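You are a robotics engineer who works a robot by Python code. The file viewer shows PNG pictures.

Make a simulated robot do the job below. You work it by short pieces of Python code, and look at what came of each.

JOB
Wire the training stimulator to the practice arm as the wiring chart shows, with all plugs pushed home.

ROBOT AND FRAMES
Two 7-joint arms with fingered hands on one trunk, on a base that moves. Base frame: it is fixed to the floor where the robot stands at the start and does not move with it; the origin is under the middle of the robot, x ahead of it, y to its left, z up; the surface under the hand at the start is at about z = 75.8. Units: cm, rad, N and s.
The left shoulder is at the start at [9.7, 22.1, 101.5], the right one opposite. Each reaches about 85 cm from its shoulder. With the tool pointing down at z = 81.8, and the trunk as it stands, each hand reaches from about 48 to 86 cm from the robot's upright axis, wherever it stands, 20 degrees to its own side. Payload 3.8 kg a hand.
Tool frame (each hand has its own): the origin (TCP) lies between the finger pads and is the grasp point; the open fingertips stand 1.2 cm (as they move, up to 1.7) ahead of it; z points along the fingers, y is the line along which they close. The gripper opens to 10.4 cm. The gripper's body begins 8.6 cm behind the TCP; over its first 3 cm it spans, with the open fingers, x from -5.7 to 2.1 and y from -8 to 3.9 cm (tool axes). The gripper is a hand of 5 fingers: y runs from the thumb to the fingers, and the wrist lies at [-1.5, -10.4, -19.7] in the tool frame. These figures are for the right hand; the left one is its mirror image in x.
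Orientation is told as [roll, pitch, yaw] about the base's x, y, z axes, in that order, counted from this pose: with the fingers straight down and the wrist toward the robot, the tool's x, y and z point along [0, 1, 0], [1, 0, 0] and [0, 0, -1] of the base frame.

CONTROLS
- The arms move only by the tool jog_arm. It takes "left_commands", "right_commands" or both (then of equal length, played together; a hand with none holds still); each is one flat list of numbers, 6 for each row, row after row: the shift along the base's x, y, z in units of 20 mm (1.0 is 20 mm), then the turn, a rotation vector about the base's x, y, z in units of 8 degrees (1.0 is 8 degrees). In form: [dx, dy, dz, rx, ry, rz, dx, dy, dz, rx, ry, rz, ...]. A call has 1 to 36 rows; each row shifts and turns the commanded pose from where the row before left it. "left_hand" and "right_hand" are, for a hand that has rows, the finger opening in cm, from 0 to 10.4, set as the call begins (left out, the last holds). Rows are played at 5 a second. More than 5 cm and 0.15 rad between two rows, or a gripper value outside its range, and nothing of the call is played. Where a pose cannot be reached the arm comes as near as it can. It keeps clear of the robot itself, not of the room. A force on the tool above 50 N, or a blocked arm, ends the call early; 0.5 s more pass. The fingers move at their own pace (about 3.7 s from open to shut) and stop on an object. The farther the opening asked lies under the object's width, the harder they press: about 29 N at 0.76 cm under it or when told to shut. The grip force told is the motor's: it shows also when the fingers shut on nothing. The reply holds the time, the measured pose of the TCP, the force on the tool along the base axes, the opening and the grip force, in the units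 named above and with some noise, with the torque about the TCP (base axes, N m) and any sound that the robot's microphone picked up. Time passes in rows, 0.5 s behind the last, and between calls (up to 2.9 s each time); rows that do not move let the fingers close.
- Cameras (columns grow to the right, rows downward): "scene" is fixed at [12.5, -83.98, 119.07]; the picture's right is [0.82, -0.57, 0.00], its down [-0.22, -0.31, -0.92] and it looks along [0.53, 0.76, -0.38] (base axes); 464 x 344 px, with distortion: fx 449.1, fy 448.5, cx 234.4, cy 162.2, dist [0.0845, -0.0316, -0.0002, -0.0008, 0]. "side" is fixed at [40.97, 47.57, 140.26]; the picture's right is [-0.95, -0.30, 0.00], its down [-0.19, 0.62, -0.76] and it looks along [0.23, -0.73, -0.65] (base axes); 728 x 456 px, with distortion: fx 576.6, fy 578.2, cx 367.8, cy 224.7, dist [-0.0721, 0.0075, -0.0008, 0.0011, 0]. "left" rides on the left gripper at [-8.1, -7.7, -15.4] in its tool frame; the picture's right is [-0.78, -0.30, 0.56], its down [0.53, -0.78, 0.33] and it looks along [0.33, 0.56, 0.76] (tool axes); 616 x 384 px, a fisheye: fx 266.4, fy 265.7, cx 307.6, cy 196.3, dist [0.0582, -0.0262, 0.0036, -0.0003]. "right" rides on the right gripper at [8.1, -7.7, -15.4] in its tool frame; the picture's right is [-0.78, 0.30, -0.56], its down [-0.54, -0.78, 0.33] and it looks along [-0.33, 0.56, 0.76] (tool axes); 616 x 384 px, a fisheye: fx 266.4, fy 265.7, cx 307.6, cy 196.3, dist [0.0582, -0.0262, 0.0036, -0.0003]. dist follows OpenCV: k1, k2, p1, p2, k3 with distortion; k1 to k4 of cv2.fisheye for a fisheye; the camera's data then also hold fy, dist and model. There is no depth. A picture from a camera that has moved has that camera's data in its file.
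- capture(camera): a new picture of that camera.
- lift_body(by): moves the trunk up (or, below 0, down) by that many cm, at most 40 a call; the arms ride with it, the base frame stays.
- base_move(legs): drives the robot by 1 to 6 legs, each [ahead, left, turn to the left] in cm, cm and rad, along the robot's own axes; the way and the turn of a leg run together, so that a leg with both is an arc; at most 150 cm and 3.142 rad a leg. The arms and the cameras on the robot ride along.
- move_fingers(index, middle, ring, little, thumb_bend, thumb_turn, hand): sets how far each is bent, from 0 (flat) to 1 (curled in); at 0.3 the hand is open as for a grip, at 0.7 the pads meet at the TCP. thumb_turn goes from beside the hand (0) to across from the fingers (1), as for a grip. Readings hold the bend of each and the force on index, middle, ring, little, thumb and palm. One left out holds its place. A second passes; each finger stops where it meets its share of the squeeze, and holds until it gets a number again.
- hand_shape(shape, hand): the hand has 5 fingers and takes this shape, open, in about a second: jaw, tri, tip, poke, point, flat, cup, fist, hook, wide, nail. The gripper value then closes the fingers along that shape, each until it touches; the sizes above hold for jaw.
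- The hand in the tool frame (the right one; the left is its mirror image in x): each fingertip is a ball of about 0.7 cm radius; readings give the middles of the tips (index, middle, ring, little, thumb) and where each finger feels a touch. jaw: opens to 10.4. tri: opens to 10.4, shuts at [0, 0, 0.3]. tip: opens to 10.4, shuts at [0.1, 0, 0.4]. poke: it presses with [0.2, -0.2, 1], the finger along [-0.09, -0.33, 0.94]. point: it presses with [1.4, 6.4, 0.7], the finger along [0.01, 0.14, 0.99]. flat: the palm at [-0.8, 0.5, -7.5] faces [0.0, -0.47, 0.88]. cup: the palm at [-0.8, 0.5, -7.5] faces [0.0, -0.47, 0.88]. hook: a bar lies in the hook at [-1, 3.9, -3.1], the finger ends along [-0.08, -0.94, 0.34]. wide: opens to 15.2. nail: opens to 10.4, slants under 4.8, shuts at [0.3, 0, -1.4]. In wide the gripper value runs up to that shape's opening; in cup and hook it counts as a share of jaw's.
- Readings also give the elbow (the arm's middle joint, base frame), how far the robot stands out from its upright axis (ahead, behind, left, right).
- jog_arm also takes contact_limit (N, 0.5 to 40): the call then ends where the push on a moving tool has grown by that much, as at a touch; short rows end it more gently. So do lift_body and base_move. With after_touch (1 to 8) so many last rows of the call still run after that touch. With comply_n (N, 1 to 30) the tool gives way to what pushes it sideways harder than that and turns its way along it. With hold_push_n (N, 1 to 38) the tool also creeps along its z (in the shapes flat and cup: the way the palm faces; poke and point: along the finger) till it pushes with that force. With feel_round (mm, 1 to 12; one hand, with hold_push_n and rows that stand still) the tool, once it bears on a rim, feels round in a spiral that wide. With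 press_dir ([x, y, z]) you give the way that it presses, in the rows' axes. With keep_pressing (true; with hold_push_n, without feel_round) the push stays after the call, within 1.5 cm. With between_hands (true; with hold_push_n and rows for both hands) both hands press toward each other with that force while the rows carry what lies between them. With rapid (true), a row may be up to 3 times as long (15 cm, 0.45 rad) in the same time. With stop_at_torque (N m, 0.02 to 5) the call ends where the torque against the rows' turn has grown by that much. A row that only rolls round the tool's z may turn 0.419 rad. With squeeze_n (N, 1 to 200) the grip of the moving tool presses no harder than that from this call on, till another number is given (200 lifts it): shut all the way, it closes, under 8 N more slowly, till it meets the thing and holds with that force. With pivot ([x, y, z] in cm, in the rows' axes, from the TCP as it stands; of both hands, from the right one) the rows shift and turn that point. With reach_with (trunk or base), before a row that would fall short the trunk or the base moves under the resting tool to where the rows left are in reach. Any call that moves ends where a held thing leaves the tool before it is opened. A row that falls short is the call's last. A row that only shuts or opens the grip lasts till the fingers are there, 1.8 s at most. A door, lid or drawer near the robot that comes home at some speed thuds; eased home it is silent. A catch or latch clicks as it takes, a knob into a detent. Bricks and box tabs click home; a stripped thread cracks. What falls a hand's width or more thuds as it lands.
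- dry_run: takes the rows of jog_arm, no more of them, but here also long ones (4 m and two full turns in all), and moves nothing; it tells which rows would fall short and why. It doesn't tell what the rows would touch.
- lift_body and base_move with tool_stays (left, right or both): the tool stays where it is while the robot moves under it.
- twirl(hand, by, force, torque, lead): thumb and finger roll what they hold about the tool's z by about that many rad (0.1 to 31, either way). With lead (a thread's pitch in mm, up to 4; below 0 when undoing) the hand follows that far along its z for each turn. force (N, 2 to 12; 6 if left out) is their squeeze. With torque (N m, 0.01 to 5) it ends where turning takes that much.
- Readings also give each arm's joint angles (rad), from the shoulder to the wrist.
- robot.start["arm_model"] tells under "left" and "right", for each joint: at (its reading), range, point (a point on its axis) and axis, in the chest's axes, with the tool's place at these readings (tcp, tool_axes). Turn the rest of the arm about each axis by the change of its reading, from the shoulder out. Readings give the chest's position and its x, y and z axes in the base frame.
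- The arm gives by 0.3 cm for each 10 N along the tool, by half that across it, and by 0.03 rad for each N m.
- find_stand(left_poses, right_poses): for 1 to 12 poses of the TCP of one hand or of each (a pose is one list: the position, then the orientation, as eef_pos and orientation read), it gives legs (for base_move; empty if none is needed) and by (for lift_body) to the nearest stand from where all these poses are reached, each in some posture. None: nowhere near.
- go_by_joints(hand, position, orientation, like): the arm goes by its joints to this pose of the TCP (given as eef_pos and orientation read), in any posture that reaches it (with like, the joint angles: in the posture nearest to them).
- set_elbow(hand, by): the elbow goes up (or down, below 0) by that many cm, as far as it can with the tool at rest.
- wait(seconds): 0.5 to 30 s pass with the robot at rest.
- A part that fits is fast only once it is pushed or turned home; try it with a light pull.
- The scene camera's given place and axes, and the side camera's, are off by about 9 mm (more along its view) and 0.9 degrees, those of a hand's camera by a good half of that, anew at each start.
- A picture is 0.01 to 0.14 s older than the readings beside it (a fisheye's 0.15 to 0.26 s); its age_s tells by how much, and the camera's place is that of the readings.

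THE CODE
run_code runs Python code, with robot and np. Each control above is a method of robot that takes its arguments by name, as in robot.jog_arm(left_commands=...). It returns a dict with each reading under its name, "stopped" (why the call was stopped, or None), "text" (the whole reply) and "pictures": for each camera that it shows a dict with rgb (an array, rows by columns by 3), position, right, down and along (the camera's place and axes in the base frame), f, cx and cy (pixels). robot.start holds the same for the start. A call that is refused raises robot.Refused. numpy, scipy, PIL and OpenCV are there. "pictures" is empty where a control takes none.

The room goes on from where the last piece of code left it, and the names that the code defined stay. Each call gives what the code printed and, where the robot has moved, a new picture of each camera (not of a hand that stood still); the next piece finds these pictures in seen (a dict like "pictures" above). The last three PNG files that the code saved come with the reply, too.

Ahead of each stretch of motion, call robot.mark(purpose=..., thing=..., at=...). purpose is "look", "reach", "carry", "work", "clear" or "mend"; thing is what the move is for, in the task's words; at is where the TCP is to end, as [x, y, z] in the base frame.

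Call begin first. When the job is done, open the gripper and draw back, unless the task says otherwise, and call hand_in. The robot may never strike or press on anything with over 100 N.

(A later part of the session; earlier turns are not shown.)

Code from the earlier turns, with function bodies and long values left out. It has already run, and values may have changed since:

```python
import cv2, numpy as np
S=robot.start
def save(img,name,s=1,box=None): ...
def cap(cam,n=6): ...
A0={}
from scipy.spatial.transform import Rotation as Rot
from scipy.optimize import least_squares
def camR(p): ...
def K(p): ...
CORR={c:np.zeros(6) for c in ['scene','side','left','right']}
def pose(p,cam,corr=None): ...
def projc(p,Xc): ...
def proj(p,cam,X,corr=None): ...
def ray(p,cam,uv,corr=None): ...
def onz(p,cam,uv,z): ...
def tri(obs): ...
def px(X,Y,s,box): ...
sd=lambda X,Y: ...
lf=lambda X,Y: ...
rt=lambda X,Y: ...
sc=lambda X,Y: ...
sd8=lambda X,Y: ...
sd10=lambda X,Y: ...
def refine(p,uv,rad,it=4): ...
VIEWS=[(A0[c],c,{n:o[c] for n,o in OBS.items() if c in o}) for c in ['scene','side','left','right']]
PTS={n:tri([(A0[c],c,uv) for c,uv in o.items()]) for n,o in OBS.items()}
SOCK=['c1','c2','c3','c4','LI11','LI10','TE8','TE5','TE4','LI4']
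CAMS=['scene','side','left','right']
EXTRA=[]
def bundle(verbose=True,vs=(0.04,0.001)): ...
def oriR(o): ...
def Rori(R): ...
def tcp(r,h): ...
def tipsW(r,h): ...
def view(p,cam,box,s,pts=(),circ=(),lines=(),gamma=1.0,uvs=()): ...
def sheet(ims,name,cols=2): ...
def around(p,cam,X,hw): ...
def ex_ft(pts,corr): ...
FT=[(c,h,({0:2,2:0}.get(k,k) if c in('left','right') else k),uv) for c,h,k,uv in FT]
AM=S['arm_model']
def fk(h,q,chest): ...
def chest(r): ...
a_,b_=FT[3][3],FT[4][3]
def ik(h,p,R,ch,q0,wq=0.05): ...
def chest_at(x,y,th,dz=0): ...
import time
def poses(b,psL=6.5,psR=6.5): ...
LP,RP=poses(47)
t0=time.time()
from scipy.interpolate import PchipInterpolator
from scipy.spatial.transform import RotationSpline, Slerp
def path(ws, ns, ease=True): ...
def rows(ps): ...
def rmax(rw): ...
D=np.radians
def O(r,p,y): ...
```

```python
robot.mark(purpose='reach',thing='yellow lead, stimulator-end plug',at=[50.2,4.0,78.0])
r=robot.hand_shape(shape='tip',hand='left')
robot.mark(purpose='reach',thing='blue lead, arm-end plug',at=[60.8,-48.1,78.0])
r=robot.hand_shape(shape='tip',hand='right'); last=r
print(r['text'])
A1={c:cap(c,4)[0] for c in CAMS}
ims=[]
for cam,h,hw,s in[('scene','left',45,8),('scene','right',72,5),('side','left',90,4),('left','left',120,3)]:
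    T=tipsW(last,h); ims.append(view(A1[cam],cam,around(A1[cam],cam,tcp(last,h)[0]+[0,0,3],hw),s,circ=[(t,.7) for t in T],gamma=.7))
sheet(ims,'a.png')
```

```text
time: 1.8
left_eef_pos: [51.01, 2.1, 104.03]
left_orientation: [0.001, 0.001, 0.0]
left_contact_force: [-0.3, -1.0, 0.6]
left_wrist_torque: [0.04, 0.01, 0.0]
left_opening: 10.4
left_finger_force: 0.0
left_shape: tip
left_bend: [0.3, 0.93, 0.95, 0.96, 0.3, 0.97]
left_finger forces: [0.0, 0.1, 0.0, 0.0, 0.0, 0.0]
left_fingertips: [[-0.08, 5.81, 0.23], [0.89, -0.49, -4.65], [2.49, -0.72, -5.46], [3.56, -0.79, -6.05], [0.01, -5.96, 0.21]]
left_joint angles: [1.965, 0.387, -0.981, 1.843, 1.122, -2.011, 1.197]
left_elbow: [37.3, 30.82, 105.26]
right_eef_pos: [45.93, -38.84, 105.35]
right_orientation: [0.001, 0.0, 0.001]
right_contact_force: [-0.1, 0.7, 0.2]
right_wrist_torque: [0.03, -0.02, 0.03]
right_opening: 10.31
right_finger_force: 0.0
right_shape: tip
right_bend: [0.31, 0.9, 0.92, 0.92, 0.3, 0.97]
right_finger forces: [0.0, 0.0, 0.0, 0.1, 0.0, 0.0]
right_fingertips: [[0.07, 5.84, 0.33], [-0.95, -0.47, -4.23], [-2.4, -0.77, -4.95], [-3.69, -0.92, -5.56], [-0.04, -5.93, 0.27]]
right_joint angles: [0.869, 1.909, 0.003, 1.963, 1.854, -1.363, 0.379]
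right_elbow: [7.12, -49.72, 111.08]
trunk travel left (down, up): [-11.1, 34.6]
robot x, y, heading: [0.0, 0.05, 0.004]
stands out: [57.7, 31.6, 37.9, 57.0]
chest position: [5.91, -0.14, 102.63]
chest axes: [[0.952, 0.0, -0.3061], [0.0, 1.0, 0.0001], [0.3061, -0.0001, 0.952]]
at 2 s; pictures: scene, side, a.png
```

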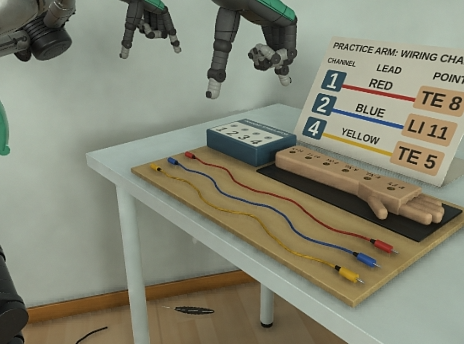

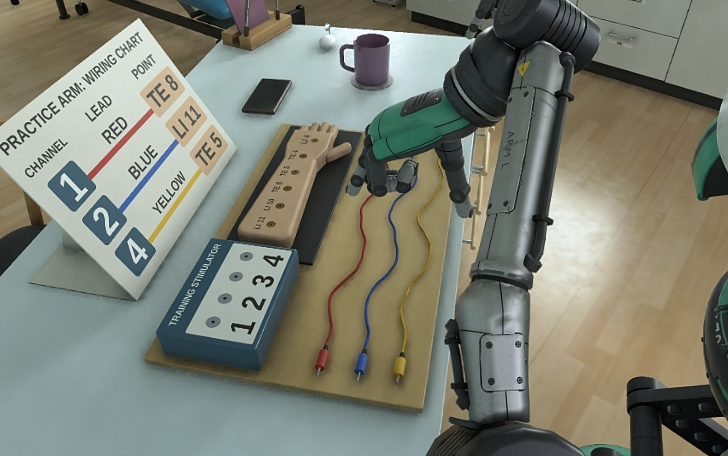

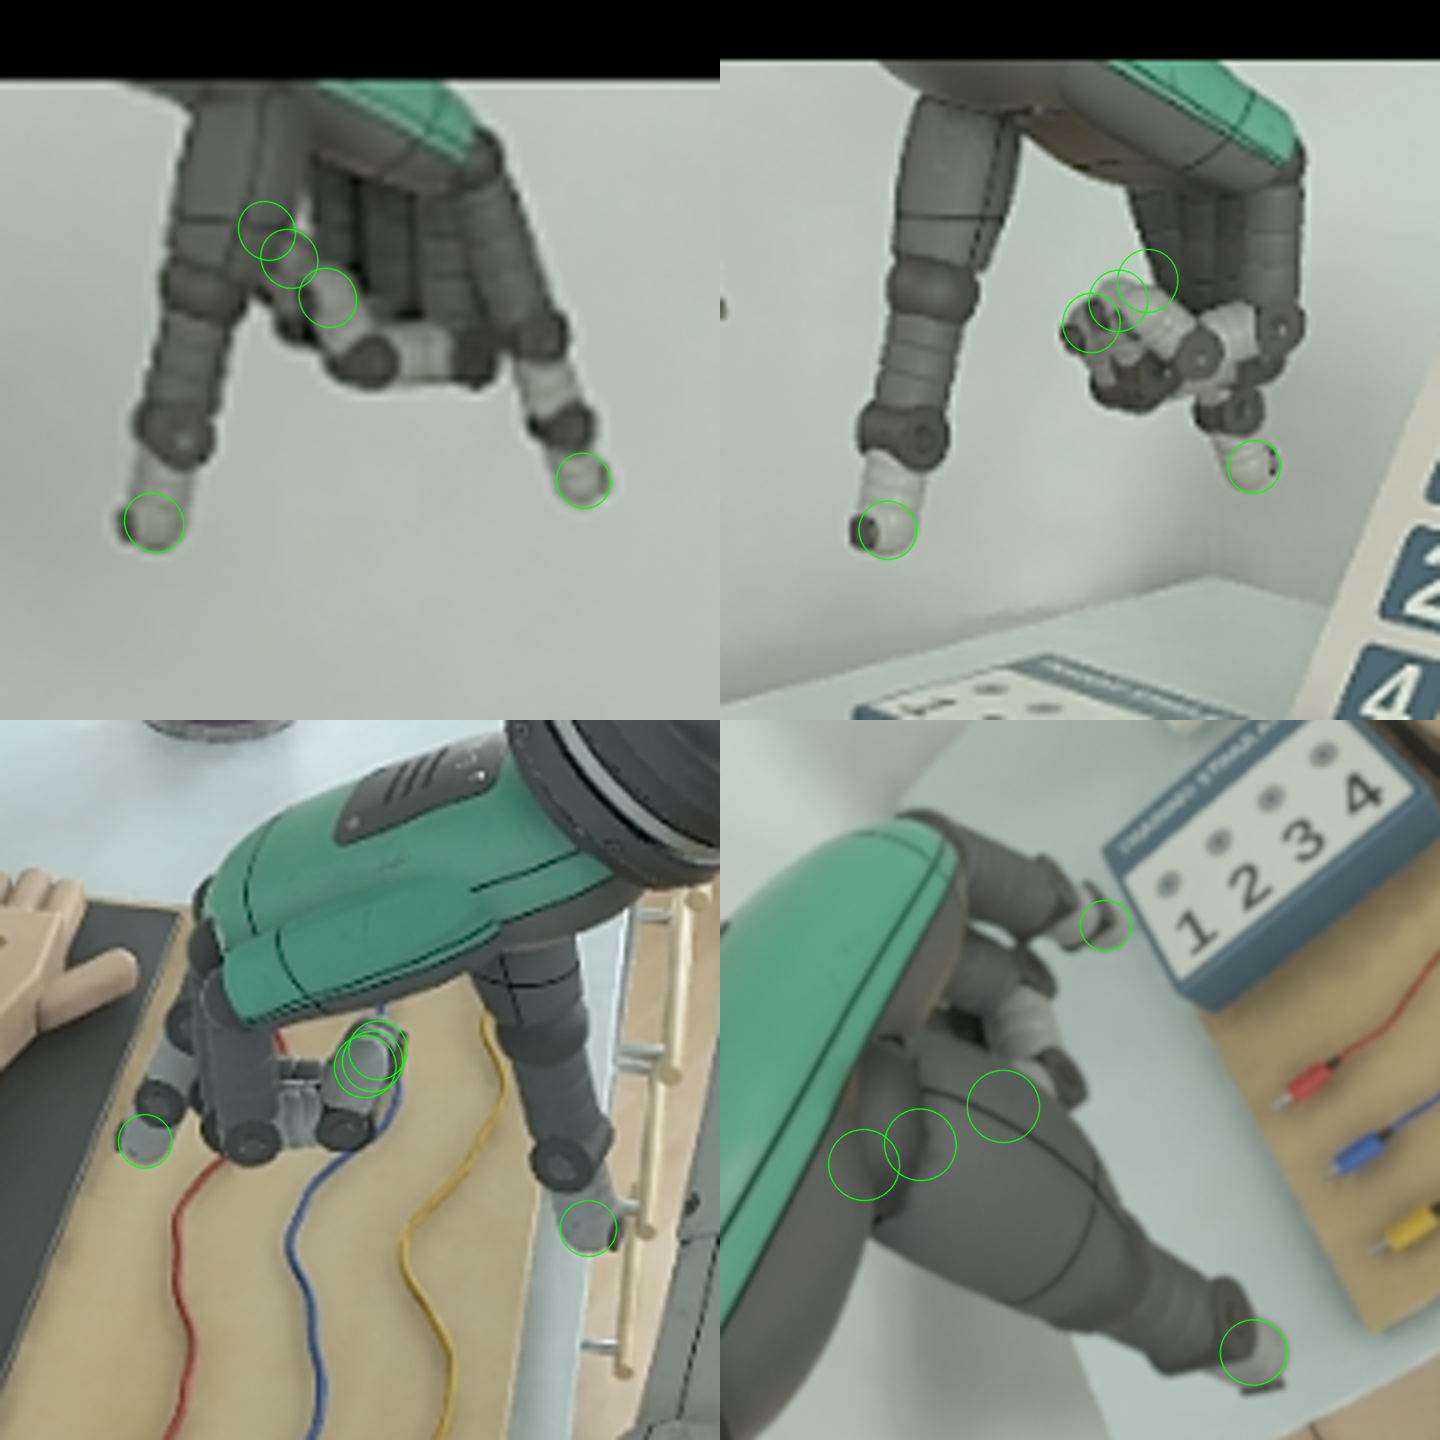

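```python
def udir(az,el=0): return np.array([np.cos(D(az))*np.cos(D(el)),np.sin(D(az))*np.cos(D(el)),np.sin(D(el))])
BETA=48
PINCH=np.array([0,0,0.35])
def pickpose(h,c,az,up=0,back=0.1):
    R=O(BETA,0,az-90) if h=='left' else O(-BETA,0,az+90)
    return c-back*udir(az)+[0,0,up]-R@PINCH,R
def brief(r,hs=('left','right')):
    print('stopped:',r['stopped'],'t',r.get('time'))
    for l in r['text'].split('\n'):
        if not l.startswith(('left_','right_','time','trunk','robot x','stands','chest')): print('  >',l)
    for h in hs:
        if h+'_eef_pos' not in r: continue
        print(h,r[h+'_eef_pos'],np.degrees(r[h+'_orientation']).round(1),'F',r[h+'_contact_force'],'T',r[h+'_wrist_torque'],'open',r[h+'_opening'],'grip',r[h+'_finger_force'],r[h+'_finger forces'])
        print('    tips',r[h+'_fingertips'][0],r[h+'_fingertips'][4],'q',r[h+'_joint angles'],'elbow',r[h+'_elbow'],{k:v for k,v in r.items() if k.startswith(h) and k not in S})
def go(L=None,Rr=None,ns=None,dry=False,ease=True,**kw):
    global last
    a={}
    for h,w in(('left',L),('right',Rr)):
        if w is not None: a[h+'_commands']=rows(path([tcp(last,h)]+list(w),ns,ease)); 
    if dry:
        print({k:rmax(v) for k,v in a.items()}); t=robot.dry_run(**a)['text']; print(t); return 'every row is in reach' in t
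    r=robot.jog_arm(**a,**kw); last={**last,**r}; brief(r,[k.split('_')[0] for k in a]); return r
Lw=[pickpose('left',PTS['yL'],96.5,3.5)]; Rw=[pickpose('right',PTS['bR'],-83,3.5)]
if go(Lw,Rw,[13],dry=True):
    robot.mark(purpose='reach',thing='yellow plug (left hand) and blue plug (right hand)',at=[float(v) for v in pickpose('left',PTS['yL'],96.5)[0]])
    r=go(Lw,Rw,[13],left_hand=3.2,right_hand=3.2); print(Lw[0][0],Rw[0][0])
```

```text
{'left_commands': (13, np.float64(2.2), np.float64(0.083)), 'right_commands': (13, np.float64(2.87), np.float64(0.083))}
every row is in reach
left fingertips at the last pose, as now bent (base frame): [[55.9, 4.5, 81.5], [50.1, 0.8, 85.5], [49.8, 1.3, 87.3], [49.6, 1.5, 88.5], [44.2, 3.2, 81.6]]
right fingertips at the last pose, as now bent (base frame): [[66.5, -47.2, 81.5], [60.0, -45.3, 85.3], [59.7, -45.8, 87.0], [59.6, -46.1, 88.3], [54.9, -48.6, 81.7]]
stopped: None t 4.9
  > left joints allow a turn about the tool's z of: [2.618, -0.698]
  > right joints allow a turn about the tool's z of: [2.094, -2.443]
left [50.25, 3.73, 81.67] [47.7 -0.1  6.5] F [0.0, -0.1, 0.2] T [-0.01, 0.01, -0.03] open 3.08 grip 0.1 [0.0, 0.0, 0.0, 0.1, 0.0, 0.1]
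    tips [-0.03, 2.23, 0.42] [0.0, -2.31, 0.27] q [2.215, -0.019, -2.012, 1.674, 1.264, -1.913, 1.401] elbow [37.74, 18.94, 109.88] {"left joints allow a turn about the tool's z of": [2.618, -0.698]}
right [60.62, -47.71, 81.7] [-47.8   0.1   6.8] F [-1.1, -0.2, -0.8] T [-0.02, 0.0, -0.05] open 3.39 grip 0.0 [0.1, 0.0, 0.0, 0.0, 0.0, 0.0]
    tips [0.01, 2.23, 0.32] [0.0, -2.37, 0.33] q [-0.342, 2.189, 0.236, 1.878, 0.684, -0.927, 0.859] elbow [22.62, -45.68, 113.49] {"right joints allow a turn about the tool's z of": [2.094, -2.443]}
[50.238  3.662 81.688] [ 60.783 -47.703  81.689]
at 5 s; pictures: scene, right, left, side
```

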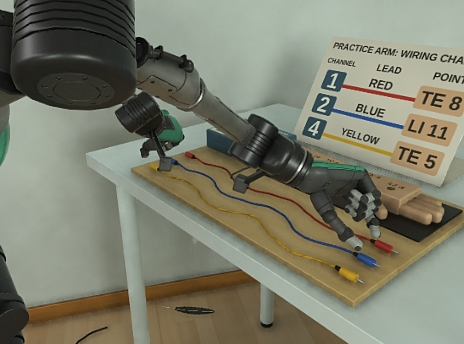

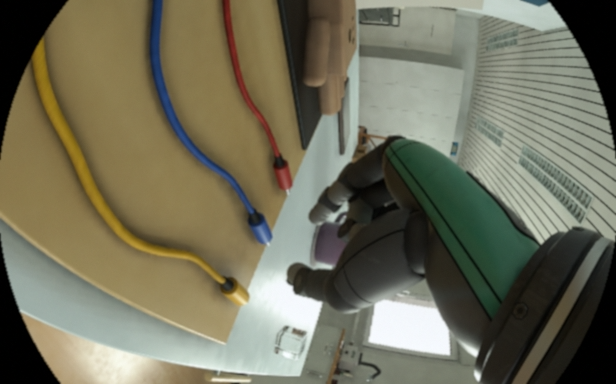

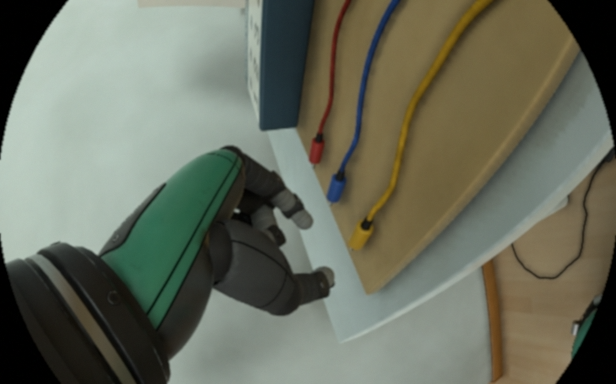

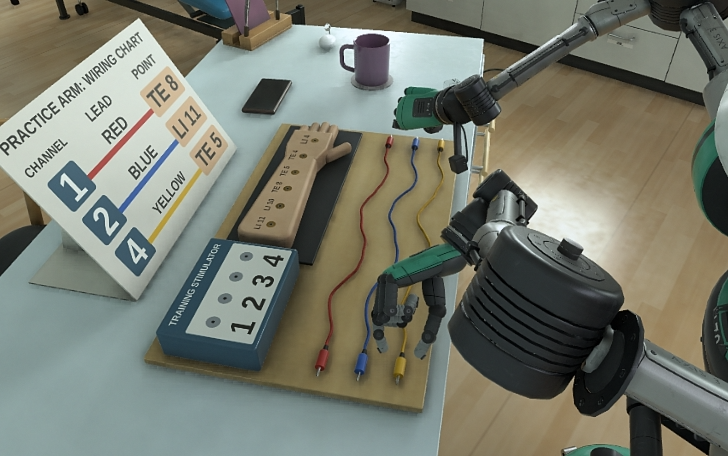

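```python
BL,BR_,PL,SRL=2.6,0.7,1.2,0.9
def wire(c,d,p,cam):
    o,_=pose(p,cam); v=c-o; a=np.cross(d,v);a/=np.linalg.norm(a);b=np.cross(d,a);t=np.linspace(0,2*np.pi,30)
    ring=lambda q,r:q+r*(np.outer(np.cos(t),a)+np.outer(np.sin(t),b))
    f=c+d*BL/2;k=c-d*BL/2
    return [ring(f,BR_),ring(k,BR_),[f+a*BR_,k+a*BR_],[f-a*BR_,k-a*BR_],[f+d*PL-a*.25,f+d*PL+a*.25],[f+d*PL,f+d*(PL+.6)],ring(k-d*SRL,.3)]
def snap(n=4,cams=CAMS): return {c:cap(c,n)[0] for c in cams}
A2=snap(6)
AZ={'rL':96.4,'bL':96.4,'yL':96.4,'rR':-83.6,'bR':-83.6,'yR':-83.6}
def plugviews(A,specs,name,cols=3,W=480):
    ims=[]
    for cam,c,d,hw in specs:
        b=around(A[cam],cam,c,hw); print(cam,b[:2],W//(2*hw))
        ims.append(view(A[cam],cam,b,W//(2*hw),lines=wire(c,d,A[cam],cam),circ=[(tipsW(last,h)[k],.7) for h in('left','right') for k in(0,4)],pts=[PTS[s] for s in SOCK],gamma=.8))
    sheet(ims,name,cols)
plugviews(A2,[(c,PTS[n],udir(AZ[n]),24) for c,ns in(('left',('rL','bL','yL')),('right',('rR','bR','yR'))) for n in ns]+[('side',PTS['yL'],udir(96.4),48),('side',PTS['bR'],udir(-83.6),40),('scene',PTS['bR'],udir(-83.6),40)],'a.png')
for h in('left','right'):
    p,R=tcp(last,h); print((A2[h]['position']-p)@R, [q['position'] for q in A2[h]['all'][:2]],seen[h]['position'])
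    p,R=tcp(S,h); print((A0[h]['position']-p)@R)
```

```text
left [288, 126] 10
left [307, 164] 10
left [330, 211] 10
right [262, 151] 10
right [240, 205] 10
right [215, 269] 10
side [351, 318] 5
side [375, 103] 6
scene [326, 219] 6
[ -7.995  -7.922 -15.332] [array([ 44.26, -13.78,  86.06]), array([ 44.26, -13.78,  86.06])] [ 44.26 -13.78  86.06]
[ -7.985  -7.815 -15.43 ]
[  8.193  -7.805 -15.429] [array([ 50.88, -31.81,  85.99]), array([ 50.88, -31.81,  85.99])] [ 50.88 -31.81  85.99]
[  8.193  -7.642 -15.532]
at 5 s; pictures: a.png
```

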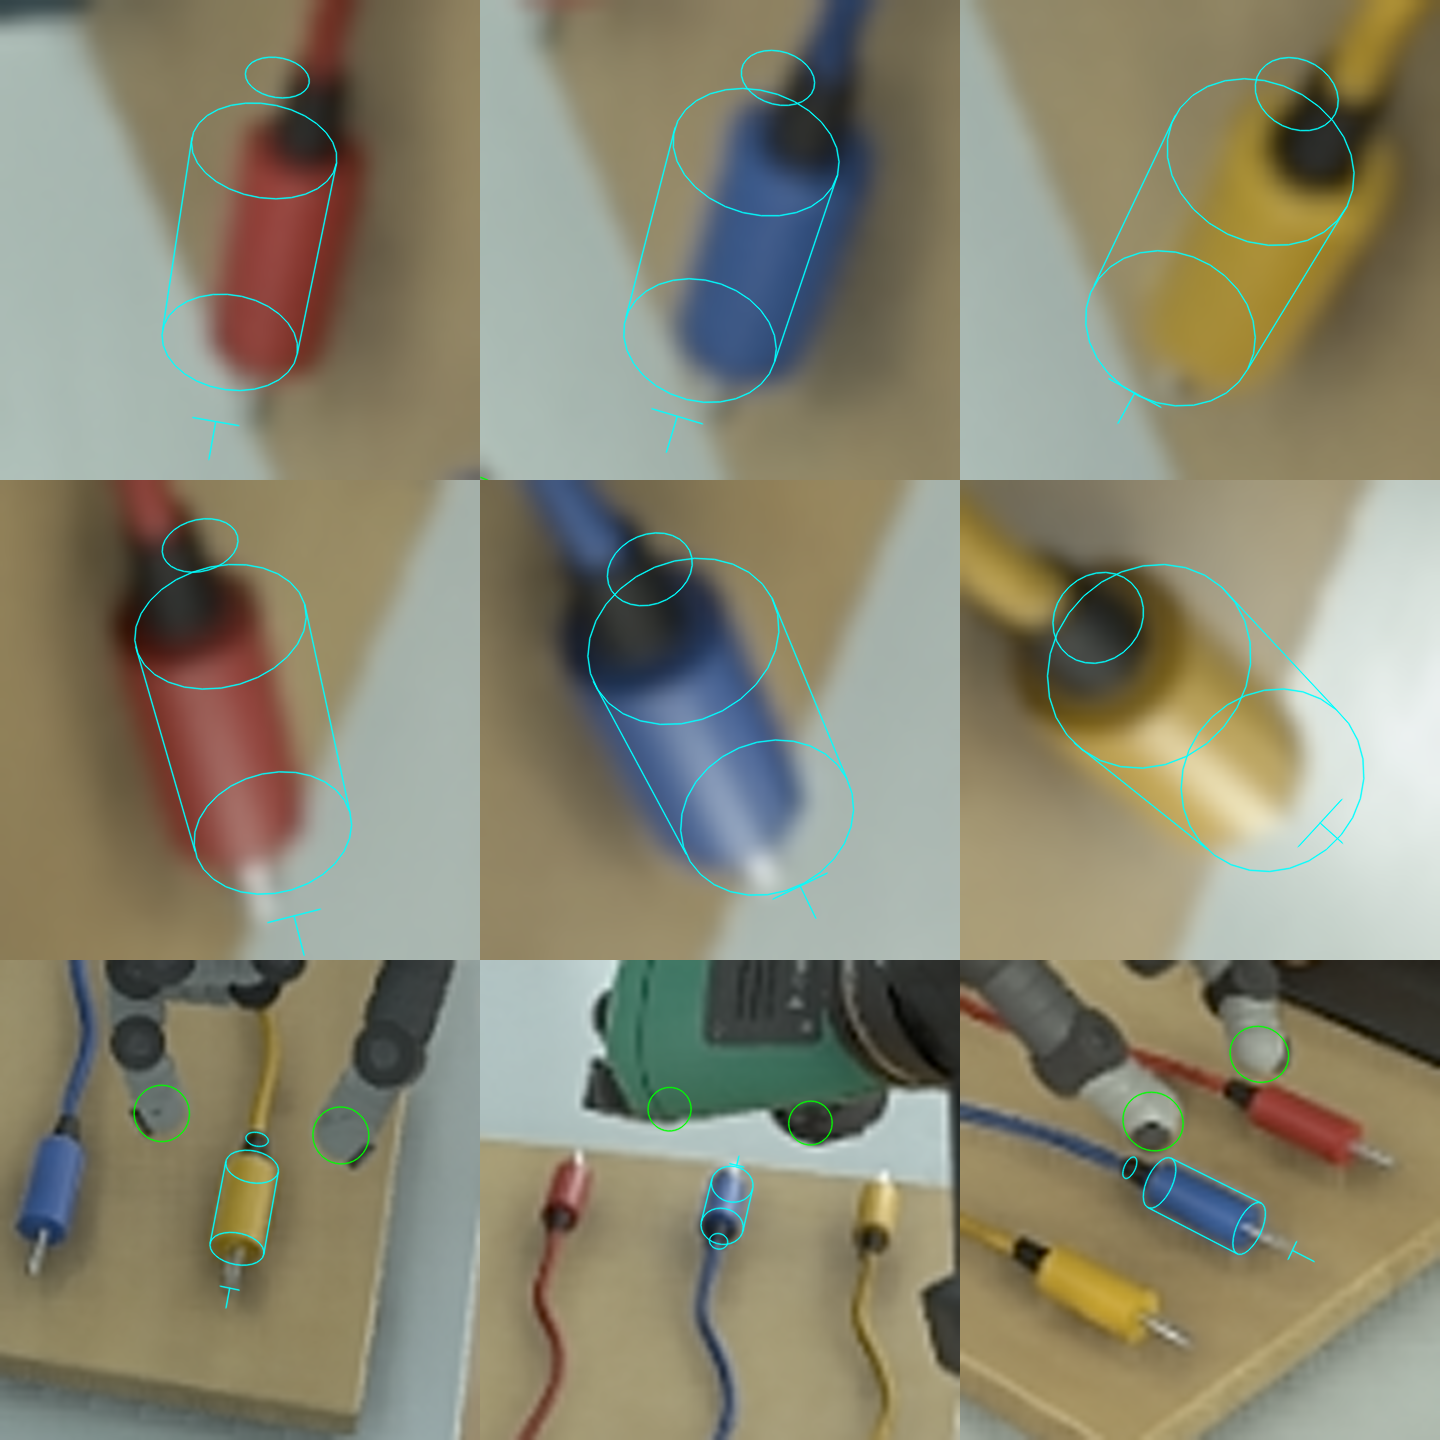

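```python
for h in('left','right'):
    for r_,A in((S,A0),(last,A2)):
        p,R=tcp(r_,h); print(h,np.degrees(Rot.from_matrix(R.T@camR(A[h])).as_rotvec()),'fk',fk(h,r_[h+'_joint angles'],chest(r_))[0]-p)
def sh(A,cam,X,dx,dy,s): return proj(A[cam],cam,X)[0]+np.array([dx,dy])/s
v1=(A2['left'],'left',{n:sh(A2,'left',PTS[n],*d,10) for n,d in dict(rL=(40,3),bL=(39,-3),yL=(50,-3)).items()})
v2=(A2['right'],'right',{n:sh(A2,'right',PTS[n],*d,10) for n,d in dict(rR=(-34,-9),bR=(-42,-10),yR=(-50,-8)).items()})
VIEWS[1][2].update(bR=px(726-480,1205-960,6,(375,103)),rR=px(567-480,1194-960,6,(375,103)),yR=px(877-480,1216-960,6,(375,103)))
VIEWS+= [v1,v2]
FT2=[('side',tipsW(last,'left')[0],px(161,1110-960,5,(351,318))),('side',tipsW(last,'left')[4],px(340,1133-960,5,(351,318))),
     ('scene',tipsW(last,'right')[0],px(1260-960,1047-960,6,(326,219))),('scene',tipsW(last,'right')[4],px(1151-960,1118-960,6,(326,219)))]
def ex_ft2(pts,corr): return np.concatenate([(proj(A0[c],c,X,corr[c])[0]-uv)/0.8 for c,X,uv in FT2])
EXTRA.append(ex_ft2)
vc=bundle(vs=(0.08,0.002)); print(ex_ft2(PTS,CORR)); print(ex_ft(PTS,CORR).reshape(-1,2).T)
BR_=0.65
plugviews(A2,[('left',PTS['yL'],udir(96.4),24),('right',PTS['bR'],udir(-83.6),24),('right',PTS['rR'],udir(-83.6),24),('left',PTS['yL'],udir(96.4),80),('right',PTS['bR'],udir(-83.6),80),('side',PTS['bL'],udir(96.4),24)],'a.png')
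```

```text
left [ -38.646  -38.525 -143.711] fk [-0.074 -0.037 -0.044]
left [ -38.634  -38.658 -143.584] fk [ 0.019 -0.125  0.042]
right [-38.696  38.38  143.656] fk [-0.049 -0.141  0.078]
right [-38.677  38.676 143.49 ] fk [ 0.093 -0.053  0.065]
0 scene rms 0.19 {'brd1': [-0.3, 0.7]} 
1 side rms 0.15 {'brd1': [-0.4, -0.6]} 
2 left rms 0.2 {'brd1': [-0.4, 0.6]} [ 0.057  0.048 -0.002 -0.001  0.002 -0.   ]
3 right rms 0.17 {'brd3': [0.0, 0.7]} [-0.017  0.006  0.004 -0.     0.     0.001]
4 left rms 0.18 {} [-0.115  0.016 -0.006  0.    -0.001  0.   ]
5 right rms 0.06 {} [ 0.09   0.005  0.014  0.     0.001 -0.   ]
scene [-0.287  0.904 -0.83 ] [-0.371 -0.271  0.619] +- [0.157 0.158 0.164] [0.106 0.104 0.113]
side [-0.086 -0.308 -0.433] [-0.47   0.084 -0.224] +- [0.166 0.126 0.188] [0.082 0.115 0.134]
left [-0.268 -0.174  0.155] [-0.092  0.419 -0.079] +- [0.093 0.103 0.108] [0.19  0.181 0.129]
right [-0.144  0.466  0.643] [-0.129  0.092  0.489] +- [0.084 0.093 0.112] [0.172 0.153 0.137]
c1 [74.717  7.577 82.001] [0.079 0.083 0.076]
c2 [75.17   3.403 82.001] [0.075 0.078 0.076]
c3 [75.624 -0.771 82.001] [0.073 0.075 0.076]
c4 [76.078 -4.945 82.002] [0.073 0.074 0.076]
LI11 [ 76.197 -13.643  81.03 ] [0.072 0.072 0.072]
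LI10 [ 76.707 -18.309  81.03 ] [0.073 0.072 0.072]
TE8 [ 77.409 -23.029  81.03 ] [0.076 0.073 0.072]
TE5 [ 78.036 -27.794  81.03 ] [0.079 0.074 0.072]
TE4 [ 78.615 -32.937  81.03 ] [0.083 0.076 0.072]
LI4 [ 78.515 -38.453  81.03 ] [0.088 0.079 0.072]
rL [60.242  5.933 77.774] [0.074 0.077 0.061]
bL [55.108  5.01  77.784] [0.067 0.075 0.06 ]
yL [50.16   4.023 77.775] [0.063 0.075 0.06 ]
rR [ 65.983 -47.174  77.782] [0.093 0.078 0.06 ]
bR [ 60.857 -48.102  77.779] [0.083 0.078 0.06 ]
yR [ 55.928 -49.074  77.776] [0.082 0.081 0.059]
mat1 [ 68.177 -10.655  77.386] [0.111 0.107 0.117]
mat2 [ 72.452 -49.132  77.384] [0.157 0.126 0.117]
brd1 [46.036  8.436 76.89 ] [0.099 0.115 0.115]
brd2 [ 52.814 -52.676  76.891] [0.142 0.122 0.116]
brd3 [ 90.148 -48.485  76.892] [0.214 0.211 0.117]
[-0.178 -0.354 -0.263 -0.538 -0.561  0.25   0.078 -0.549]
[[-0.335  0.126  0.947 -0.379 -0.514 -0.166  0.654  1.404  0.796 -0.071  0.305 -0.299 -0.05  -0.434 -0.588 -0.658]
 [-0.307  0.477 -0.186 -0.67  -0.235  0.277  0.174 -1.786 -0.258 -0.839 -0.474 -0.409  0.217  0.275 -0.106  0.046]]
left [333, 211] 10
right [237, 204] 10
right [260, 150] 10
left [277, 155] 3
right [181, 148] 3
side [336, 339] 10
at 5 s; pictures: a.png
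```

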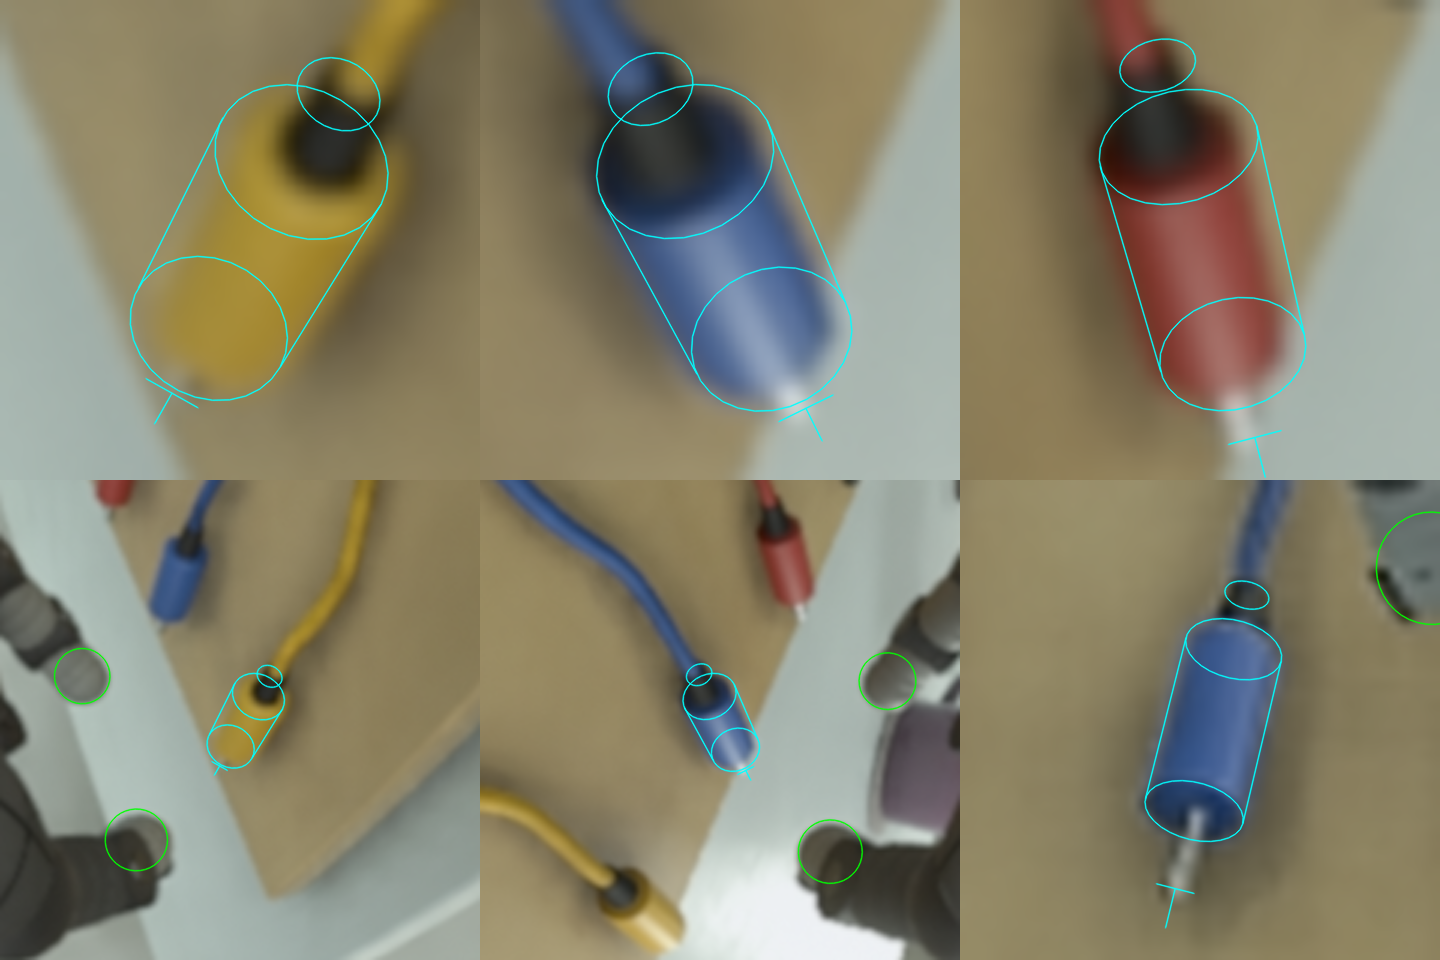

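```python
ZP=77.72
def at(n): return np.r_[PTS[n][:2],ZP]
Lw=[pickpose('left',at('yL'),96.5)]; Rw=[pickpose('right',at('bR'),-83.5)]
r=go(Lw,Rw,[7],left_hand=2.4,right_hand=2.4,contact_limit=4); print(Lw[0][0],Rw[0][0])
A3=snap(4); r3=dict(last)
print(tipsW(last,'left')[[0,4]],tipsW(last,'right')[[0,4]])
plugviews(A3,[('left',at('yL'),udir(96.4),48),('right',at('bR'),udir(-83.6),48),('side',at('yL'),udir(96.4),40),('scene',at('bR'),udir(-83.6),40)],'a.png',2,W=640)
```

```text
stopped: None t 6.9
  > left joints allow a turn about the tool's z of: [2.618, -0.698]
  > right joints allow a turn about the tool's z of: [1.92, -0.524]
left [50.17, 3.6, 78.02] [48.1  0.3  6.3] F [-0.6, 0.1, 0.3] T [0.05, -0.02, 0.01] open 2.58 grip 0.1 [0.7, 0.0, 0.0, 0.1, 0.1, 0.0]
    tips [-0.05, 1.88, 0.41] [0.05, -1.94, 0.3] q [2.091, -0.028, -2.018, 1.635, 1.171, -1.932, 1.414] elbow [38.6, 18.6, 106.38] {'left_touch': [[-0.3, 2.06, 1.19], None, None, None, None], "left joints allow a turn about the tool's z of": [2.618, -0.698]}
right [60.92, -47.7, 78.03] [-48.2  -0.2   6.9] F [0.2, 0.7, -0.2] T [-0.01, 0.1, -0.04] open 2.46 grip 0.1 [0.2, 0.1, 0.1, 0.0, 0.6, 0.0]
    tips [0.02, 1.87, 0.42] [-0.05, -2.03, 0.26] q [-0.483, 2.201, 0.272, 1.84, 0.585, -0.923, 0.965] elbow [24.72, -45.2, 112.06] {'right_touch': [None, None, None, None, [0.32, -2.35, 1.25]], "right joints allow a turn about the tool's z of": [1.92, -0.524]}
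[50.201  3.665 77.954] [ 60.816 -47.744  77.954]
[[52.007  4.076 77.7  ]
 [48.213  3.642 77.867]] [[ 62.814 -47.772  77.743]
 [ 58.933 -48.171  77.886]]
left [265, 198] 6
right [258, 194] 6
side [359, 327] 8
scene [326, 219] 8
at 7 s; pictures: scene, right, left, side, a.png
```

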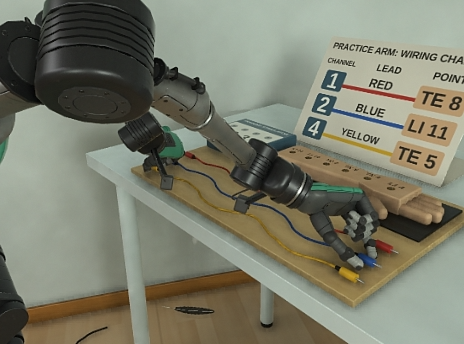

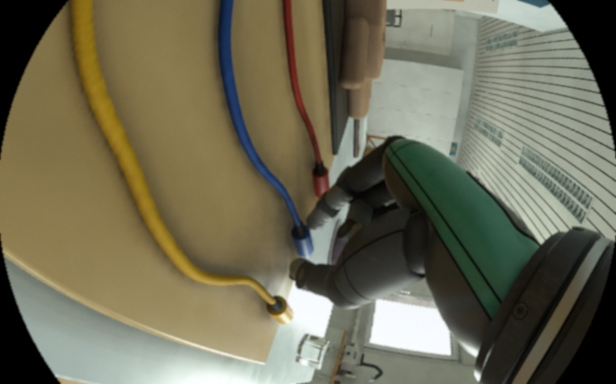

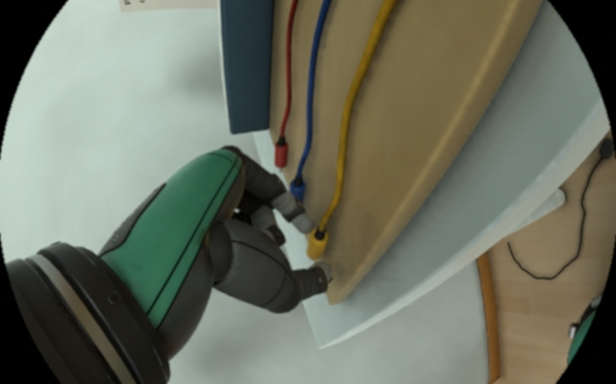

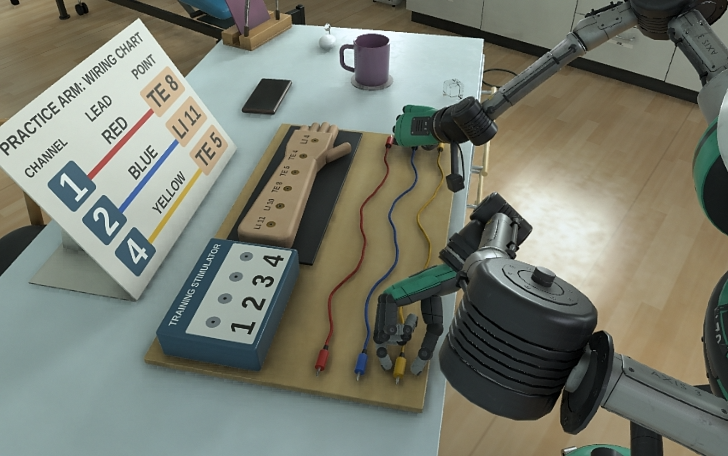

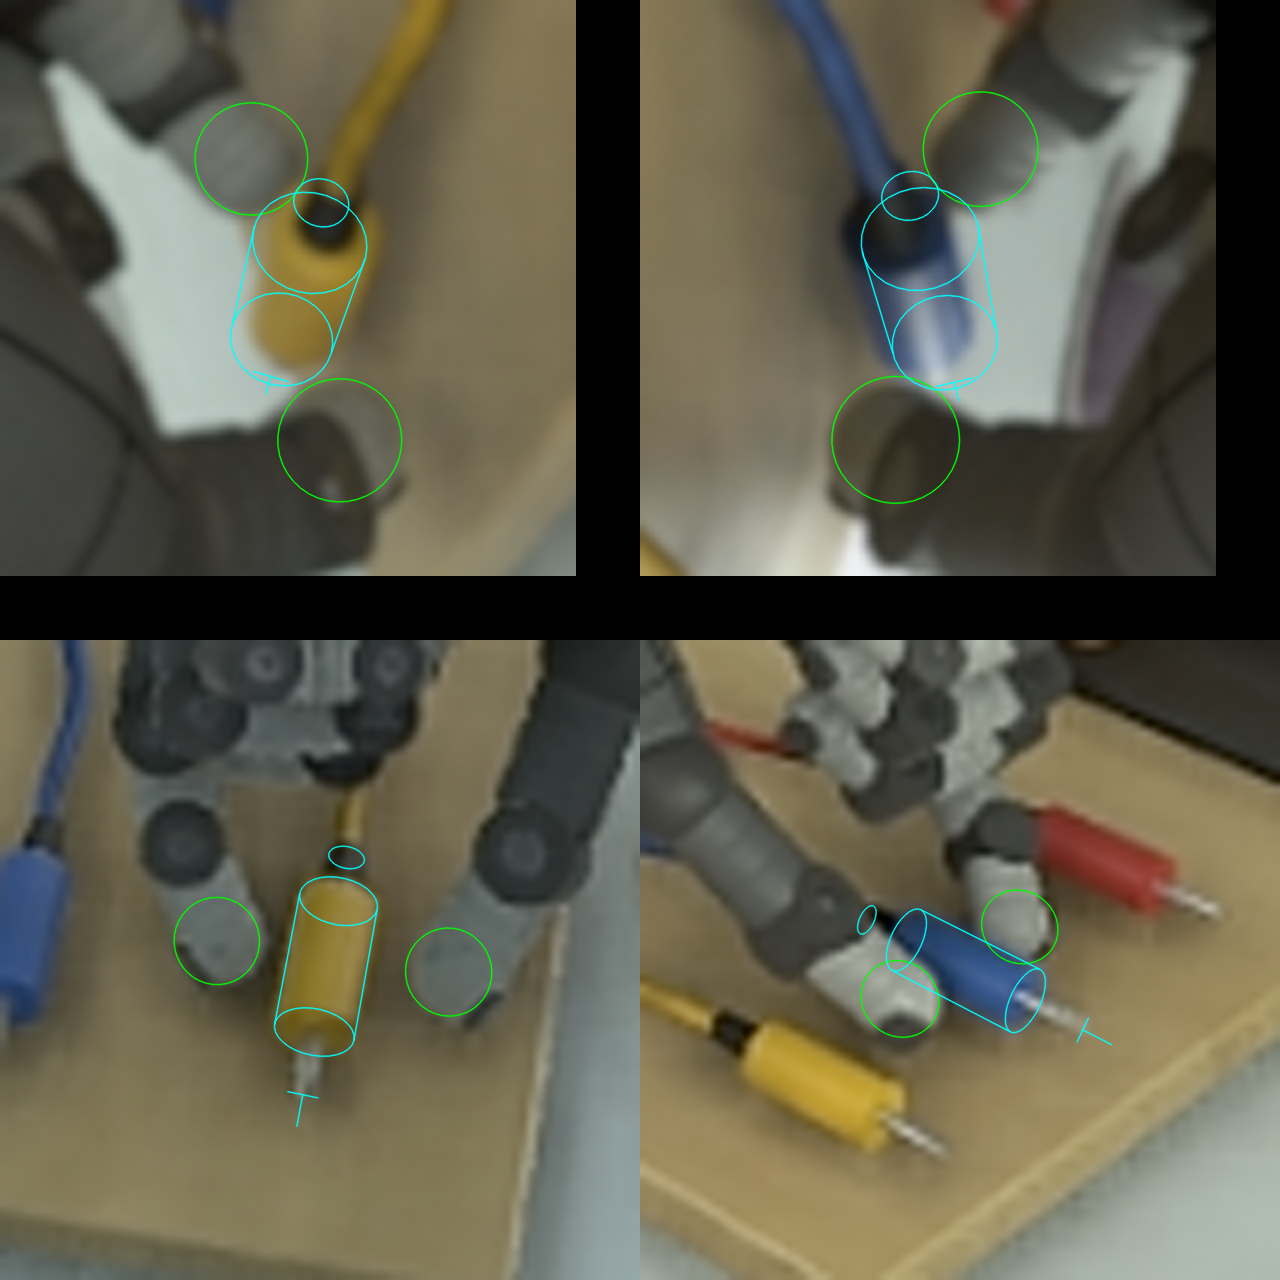

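```python
def still(hs,n=2,**kw):
    global last
    r=robot.jog_arm(**{h+'_commands':[0.]*6*n for h in hs},**kw); last={k:v for k,v in last.items() if 'touch' not in k}; last.update(r); brief(r,hs); return r
r=still(['left','right'],1,left_hand=0,right_hand=0,squeeze_n=16)
A4=snap(4); r4=dict(last)
print(tipsW(last,'left')[[0,4]],tipsW(last,'right')[[0,4]])
plugviews(A4,[('left',at('yL'),udir(96.4),40),('right',at('bR'),udir(-83.6),40),('side',at('yL'),udir(96.4),40),('scene',at('bR'),udir(-83.6),40)],'a.png',2,W=640)
```

```text
stopped: None t 8.6
  > left joints allow a turn about the tool's z of: [2.618, -0.698]
  > right joints allow a turn about the tool's z of: [1.92, -0.524]
left [50.25, 3.69, 78.07] [48.  -0.1  6.4] F [2.2, 0.4, 4.2] T [0.06, -0.06, -0.01] open 0.31 grip 15.5 [18.9, 0.0, 0.0, 0.0, 15.0, 0.1]
    tips [-0.08, 1.05, 0.47] [-0.05, -1.02, 0.26] q [2.093, -0.03, -2.019, 1.635, 1.168, -1.932, 1.417] elbow [38.26, 18.7, 106.25] {'left_mean force': [0.79, 0.09, 2.41], 'left_touch': [[-0.12, 0.63, 0.65], None, None, None, [-0.05, -0.59, 0.29]], "left joints allow a turn about the tool's z of": [2.618, -0.698]}
right [60.89, -47.87, 78.23] [-48.4  -0.6   6.8] F [0.7, -2.0, 6.3] T [-0.07, -0.08, -0.02] open 0.88 grip 16.0 [19.0, 0.0, 0.1, 0.0, 11.8, 0.0]
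    tips [0.37, 1.24, 0.42] [-0.02, -0.88, 0.21] q [-0.48, 2.199, 0.274, 1.838, 0.581, -0.925, 0.965] elbow [24.42, -45.6, 112.07] {'right_mean force': [0.52, -0.45, 2.83], 'right_touch': [[0.53, 1.09, 0.77], None, None, None, [0.2, -0.53, 0.38]], "right joints allow a turn about the tool's z of": [1.92, -0.524]}
[[51.261  4.101 77.697]
 [49.219  3.735 77.858]] [[ 62.135 -47.79   77.687]
 [ 60.038 -48.143  78.097]]
left [274, 204] 8
right [261, 201] 8
side [359, 327] 8
scene [326, 219] 8
at 9 s; pictures: scene, right, left, side, a.png
```

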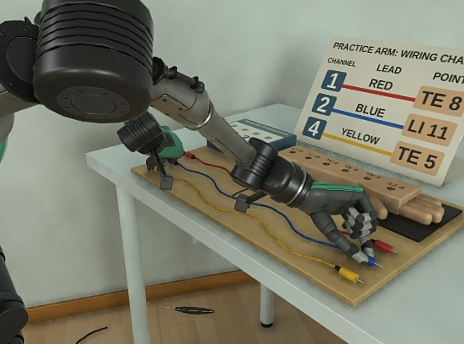

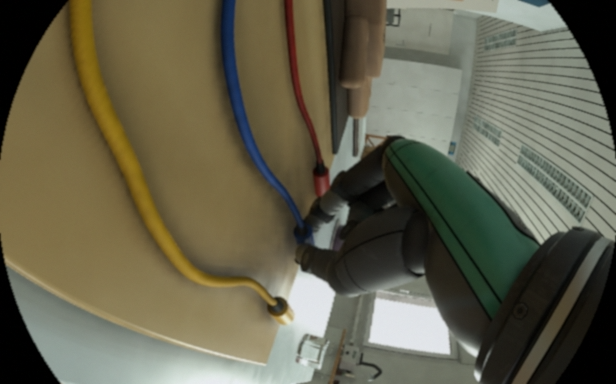

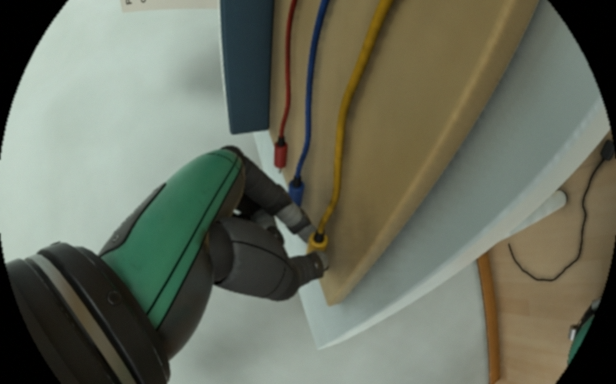

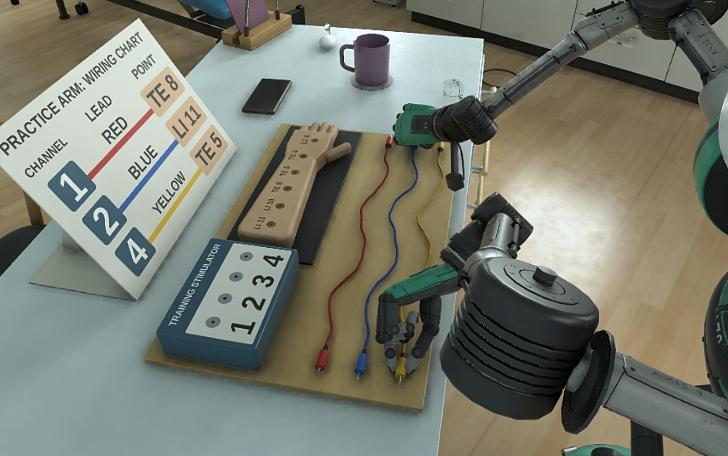

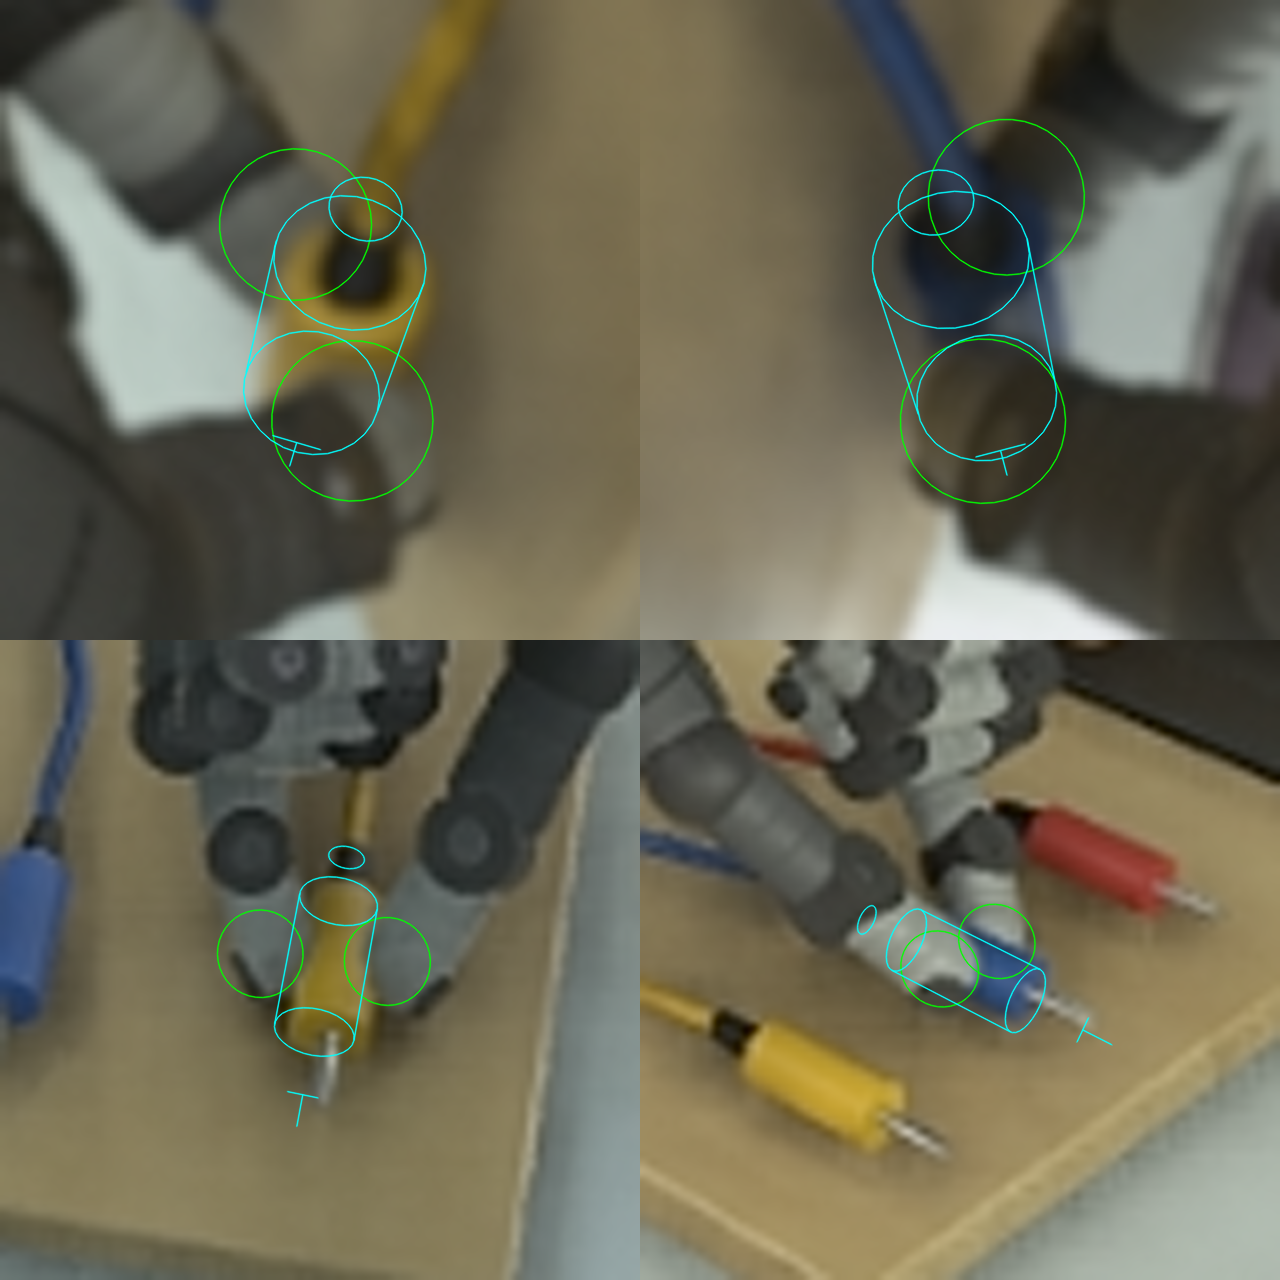

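```python
_go=go
def go(*a,**k):
    global last
    if not k.get('dry'): last={x:v for x,v in last.items() if 'touch' not in x and 'mean' not in x}
    return _go(*a,**k)
def off(h,d): p,R=tcp(last,h); return (p+np.array(d,float),R)
robot.mark(purpose='carry',thing='yellow plug to channel 4, blue plug to LI 11',at=[float(v) for v in PTS['c4']+[0,0,1.7]])
r=go([off('left',[0.3,-0.3,4.5])],[off('right',[0.3,0.5,4.5])],[5])
A5=snap(6); r5=dict(last)
def toW(h,g,r=None):
    p,R=tcp(r or last,h); return p+R@g[0],R@g[1]
def toT(h,c,d,r=None):
    p,R=tcp(r or last,h); return R.T@(c-p),R.T@d
G={'left':toT('left',at('yL')+[-.15,0,0],udir(97.5),r4),'right':toT('right',at('bR')+[.2,0,0],udir(-83),r4)}
print(G)
plugviews(A5,[('left',*toW('left',G['left']),32),('right',*toW('right',G['right']),32),('side',*toW('left',G['left']),32),('scene',*toW('right',G['right']),32)],'a.png',2,W=640)
```

```text
stopped: None t 10.1
  > left joints allow a turn about the tool's z of: [2.618, -0.698]
  > right joints allow a turn about the tool's z of: [1.92, -2.269]
left [50.36, 3.37, 82.46] [48.1  0.2  6.4] F [-0.2, 0.3, -1.0] T [0.02, 0.02, -0.02] open 0.32 grip 7.4 [8.5, 0.1, 0.0, 0.1, 8.6, 0.1]
    tips [-0.12, 1.05, 0.49] [-0.06, -1.17, 0.28] q [2.215, -0.028, -1.998, 1.649, 1.267, -1.927, 1.374] elbow [37.56, 18.53, 109.83] {'left_touch': [[-0.06, 0.47, 0.5], None, None, None, [-0.01, -0.69, 0.29]], "left joints allow a turn about the tool's z of": [2.618, -0.698]}
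right [61.24, -47.21, 82.56] [-48.1  -0.2   7. ] F [-0.3, -0.5, -0.4] T [0.01, -0.01, -0.01] open 0.82 grip 7.6 [5.5, 0.0, 0.0, 0.0, 5.8, 0.1]
    tips [0.07, 1.25, 0.48] [0.25, -1.03, 0.35] q [-0.353, 2.203, 0.258, 1.866, 0.702, -0.934, 0.848] elbow [22.59, -45.32, 114.05] {'right_touch': [[0.26, 0.85, 0.59], None, None, None, [0.3, -0.51, 0.47]], "right joints allow a turn about the tool's z of": [1.92, -2.269]}
{'left': (array([-0.021, -0.201,  0.5  ]), array([ 0.669, -0.019,  0.743])), 'right': (array([0.217, 0.133, 0.526]), array([-0.664,  0.003,  0.748]))}
left [282, 217] 10
right [272, 203] 10
side [369, 312] 10
scene [335, 200] 10
at 10 s; pictures: scene, right, left, side, a.png
```

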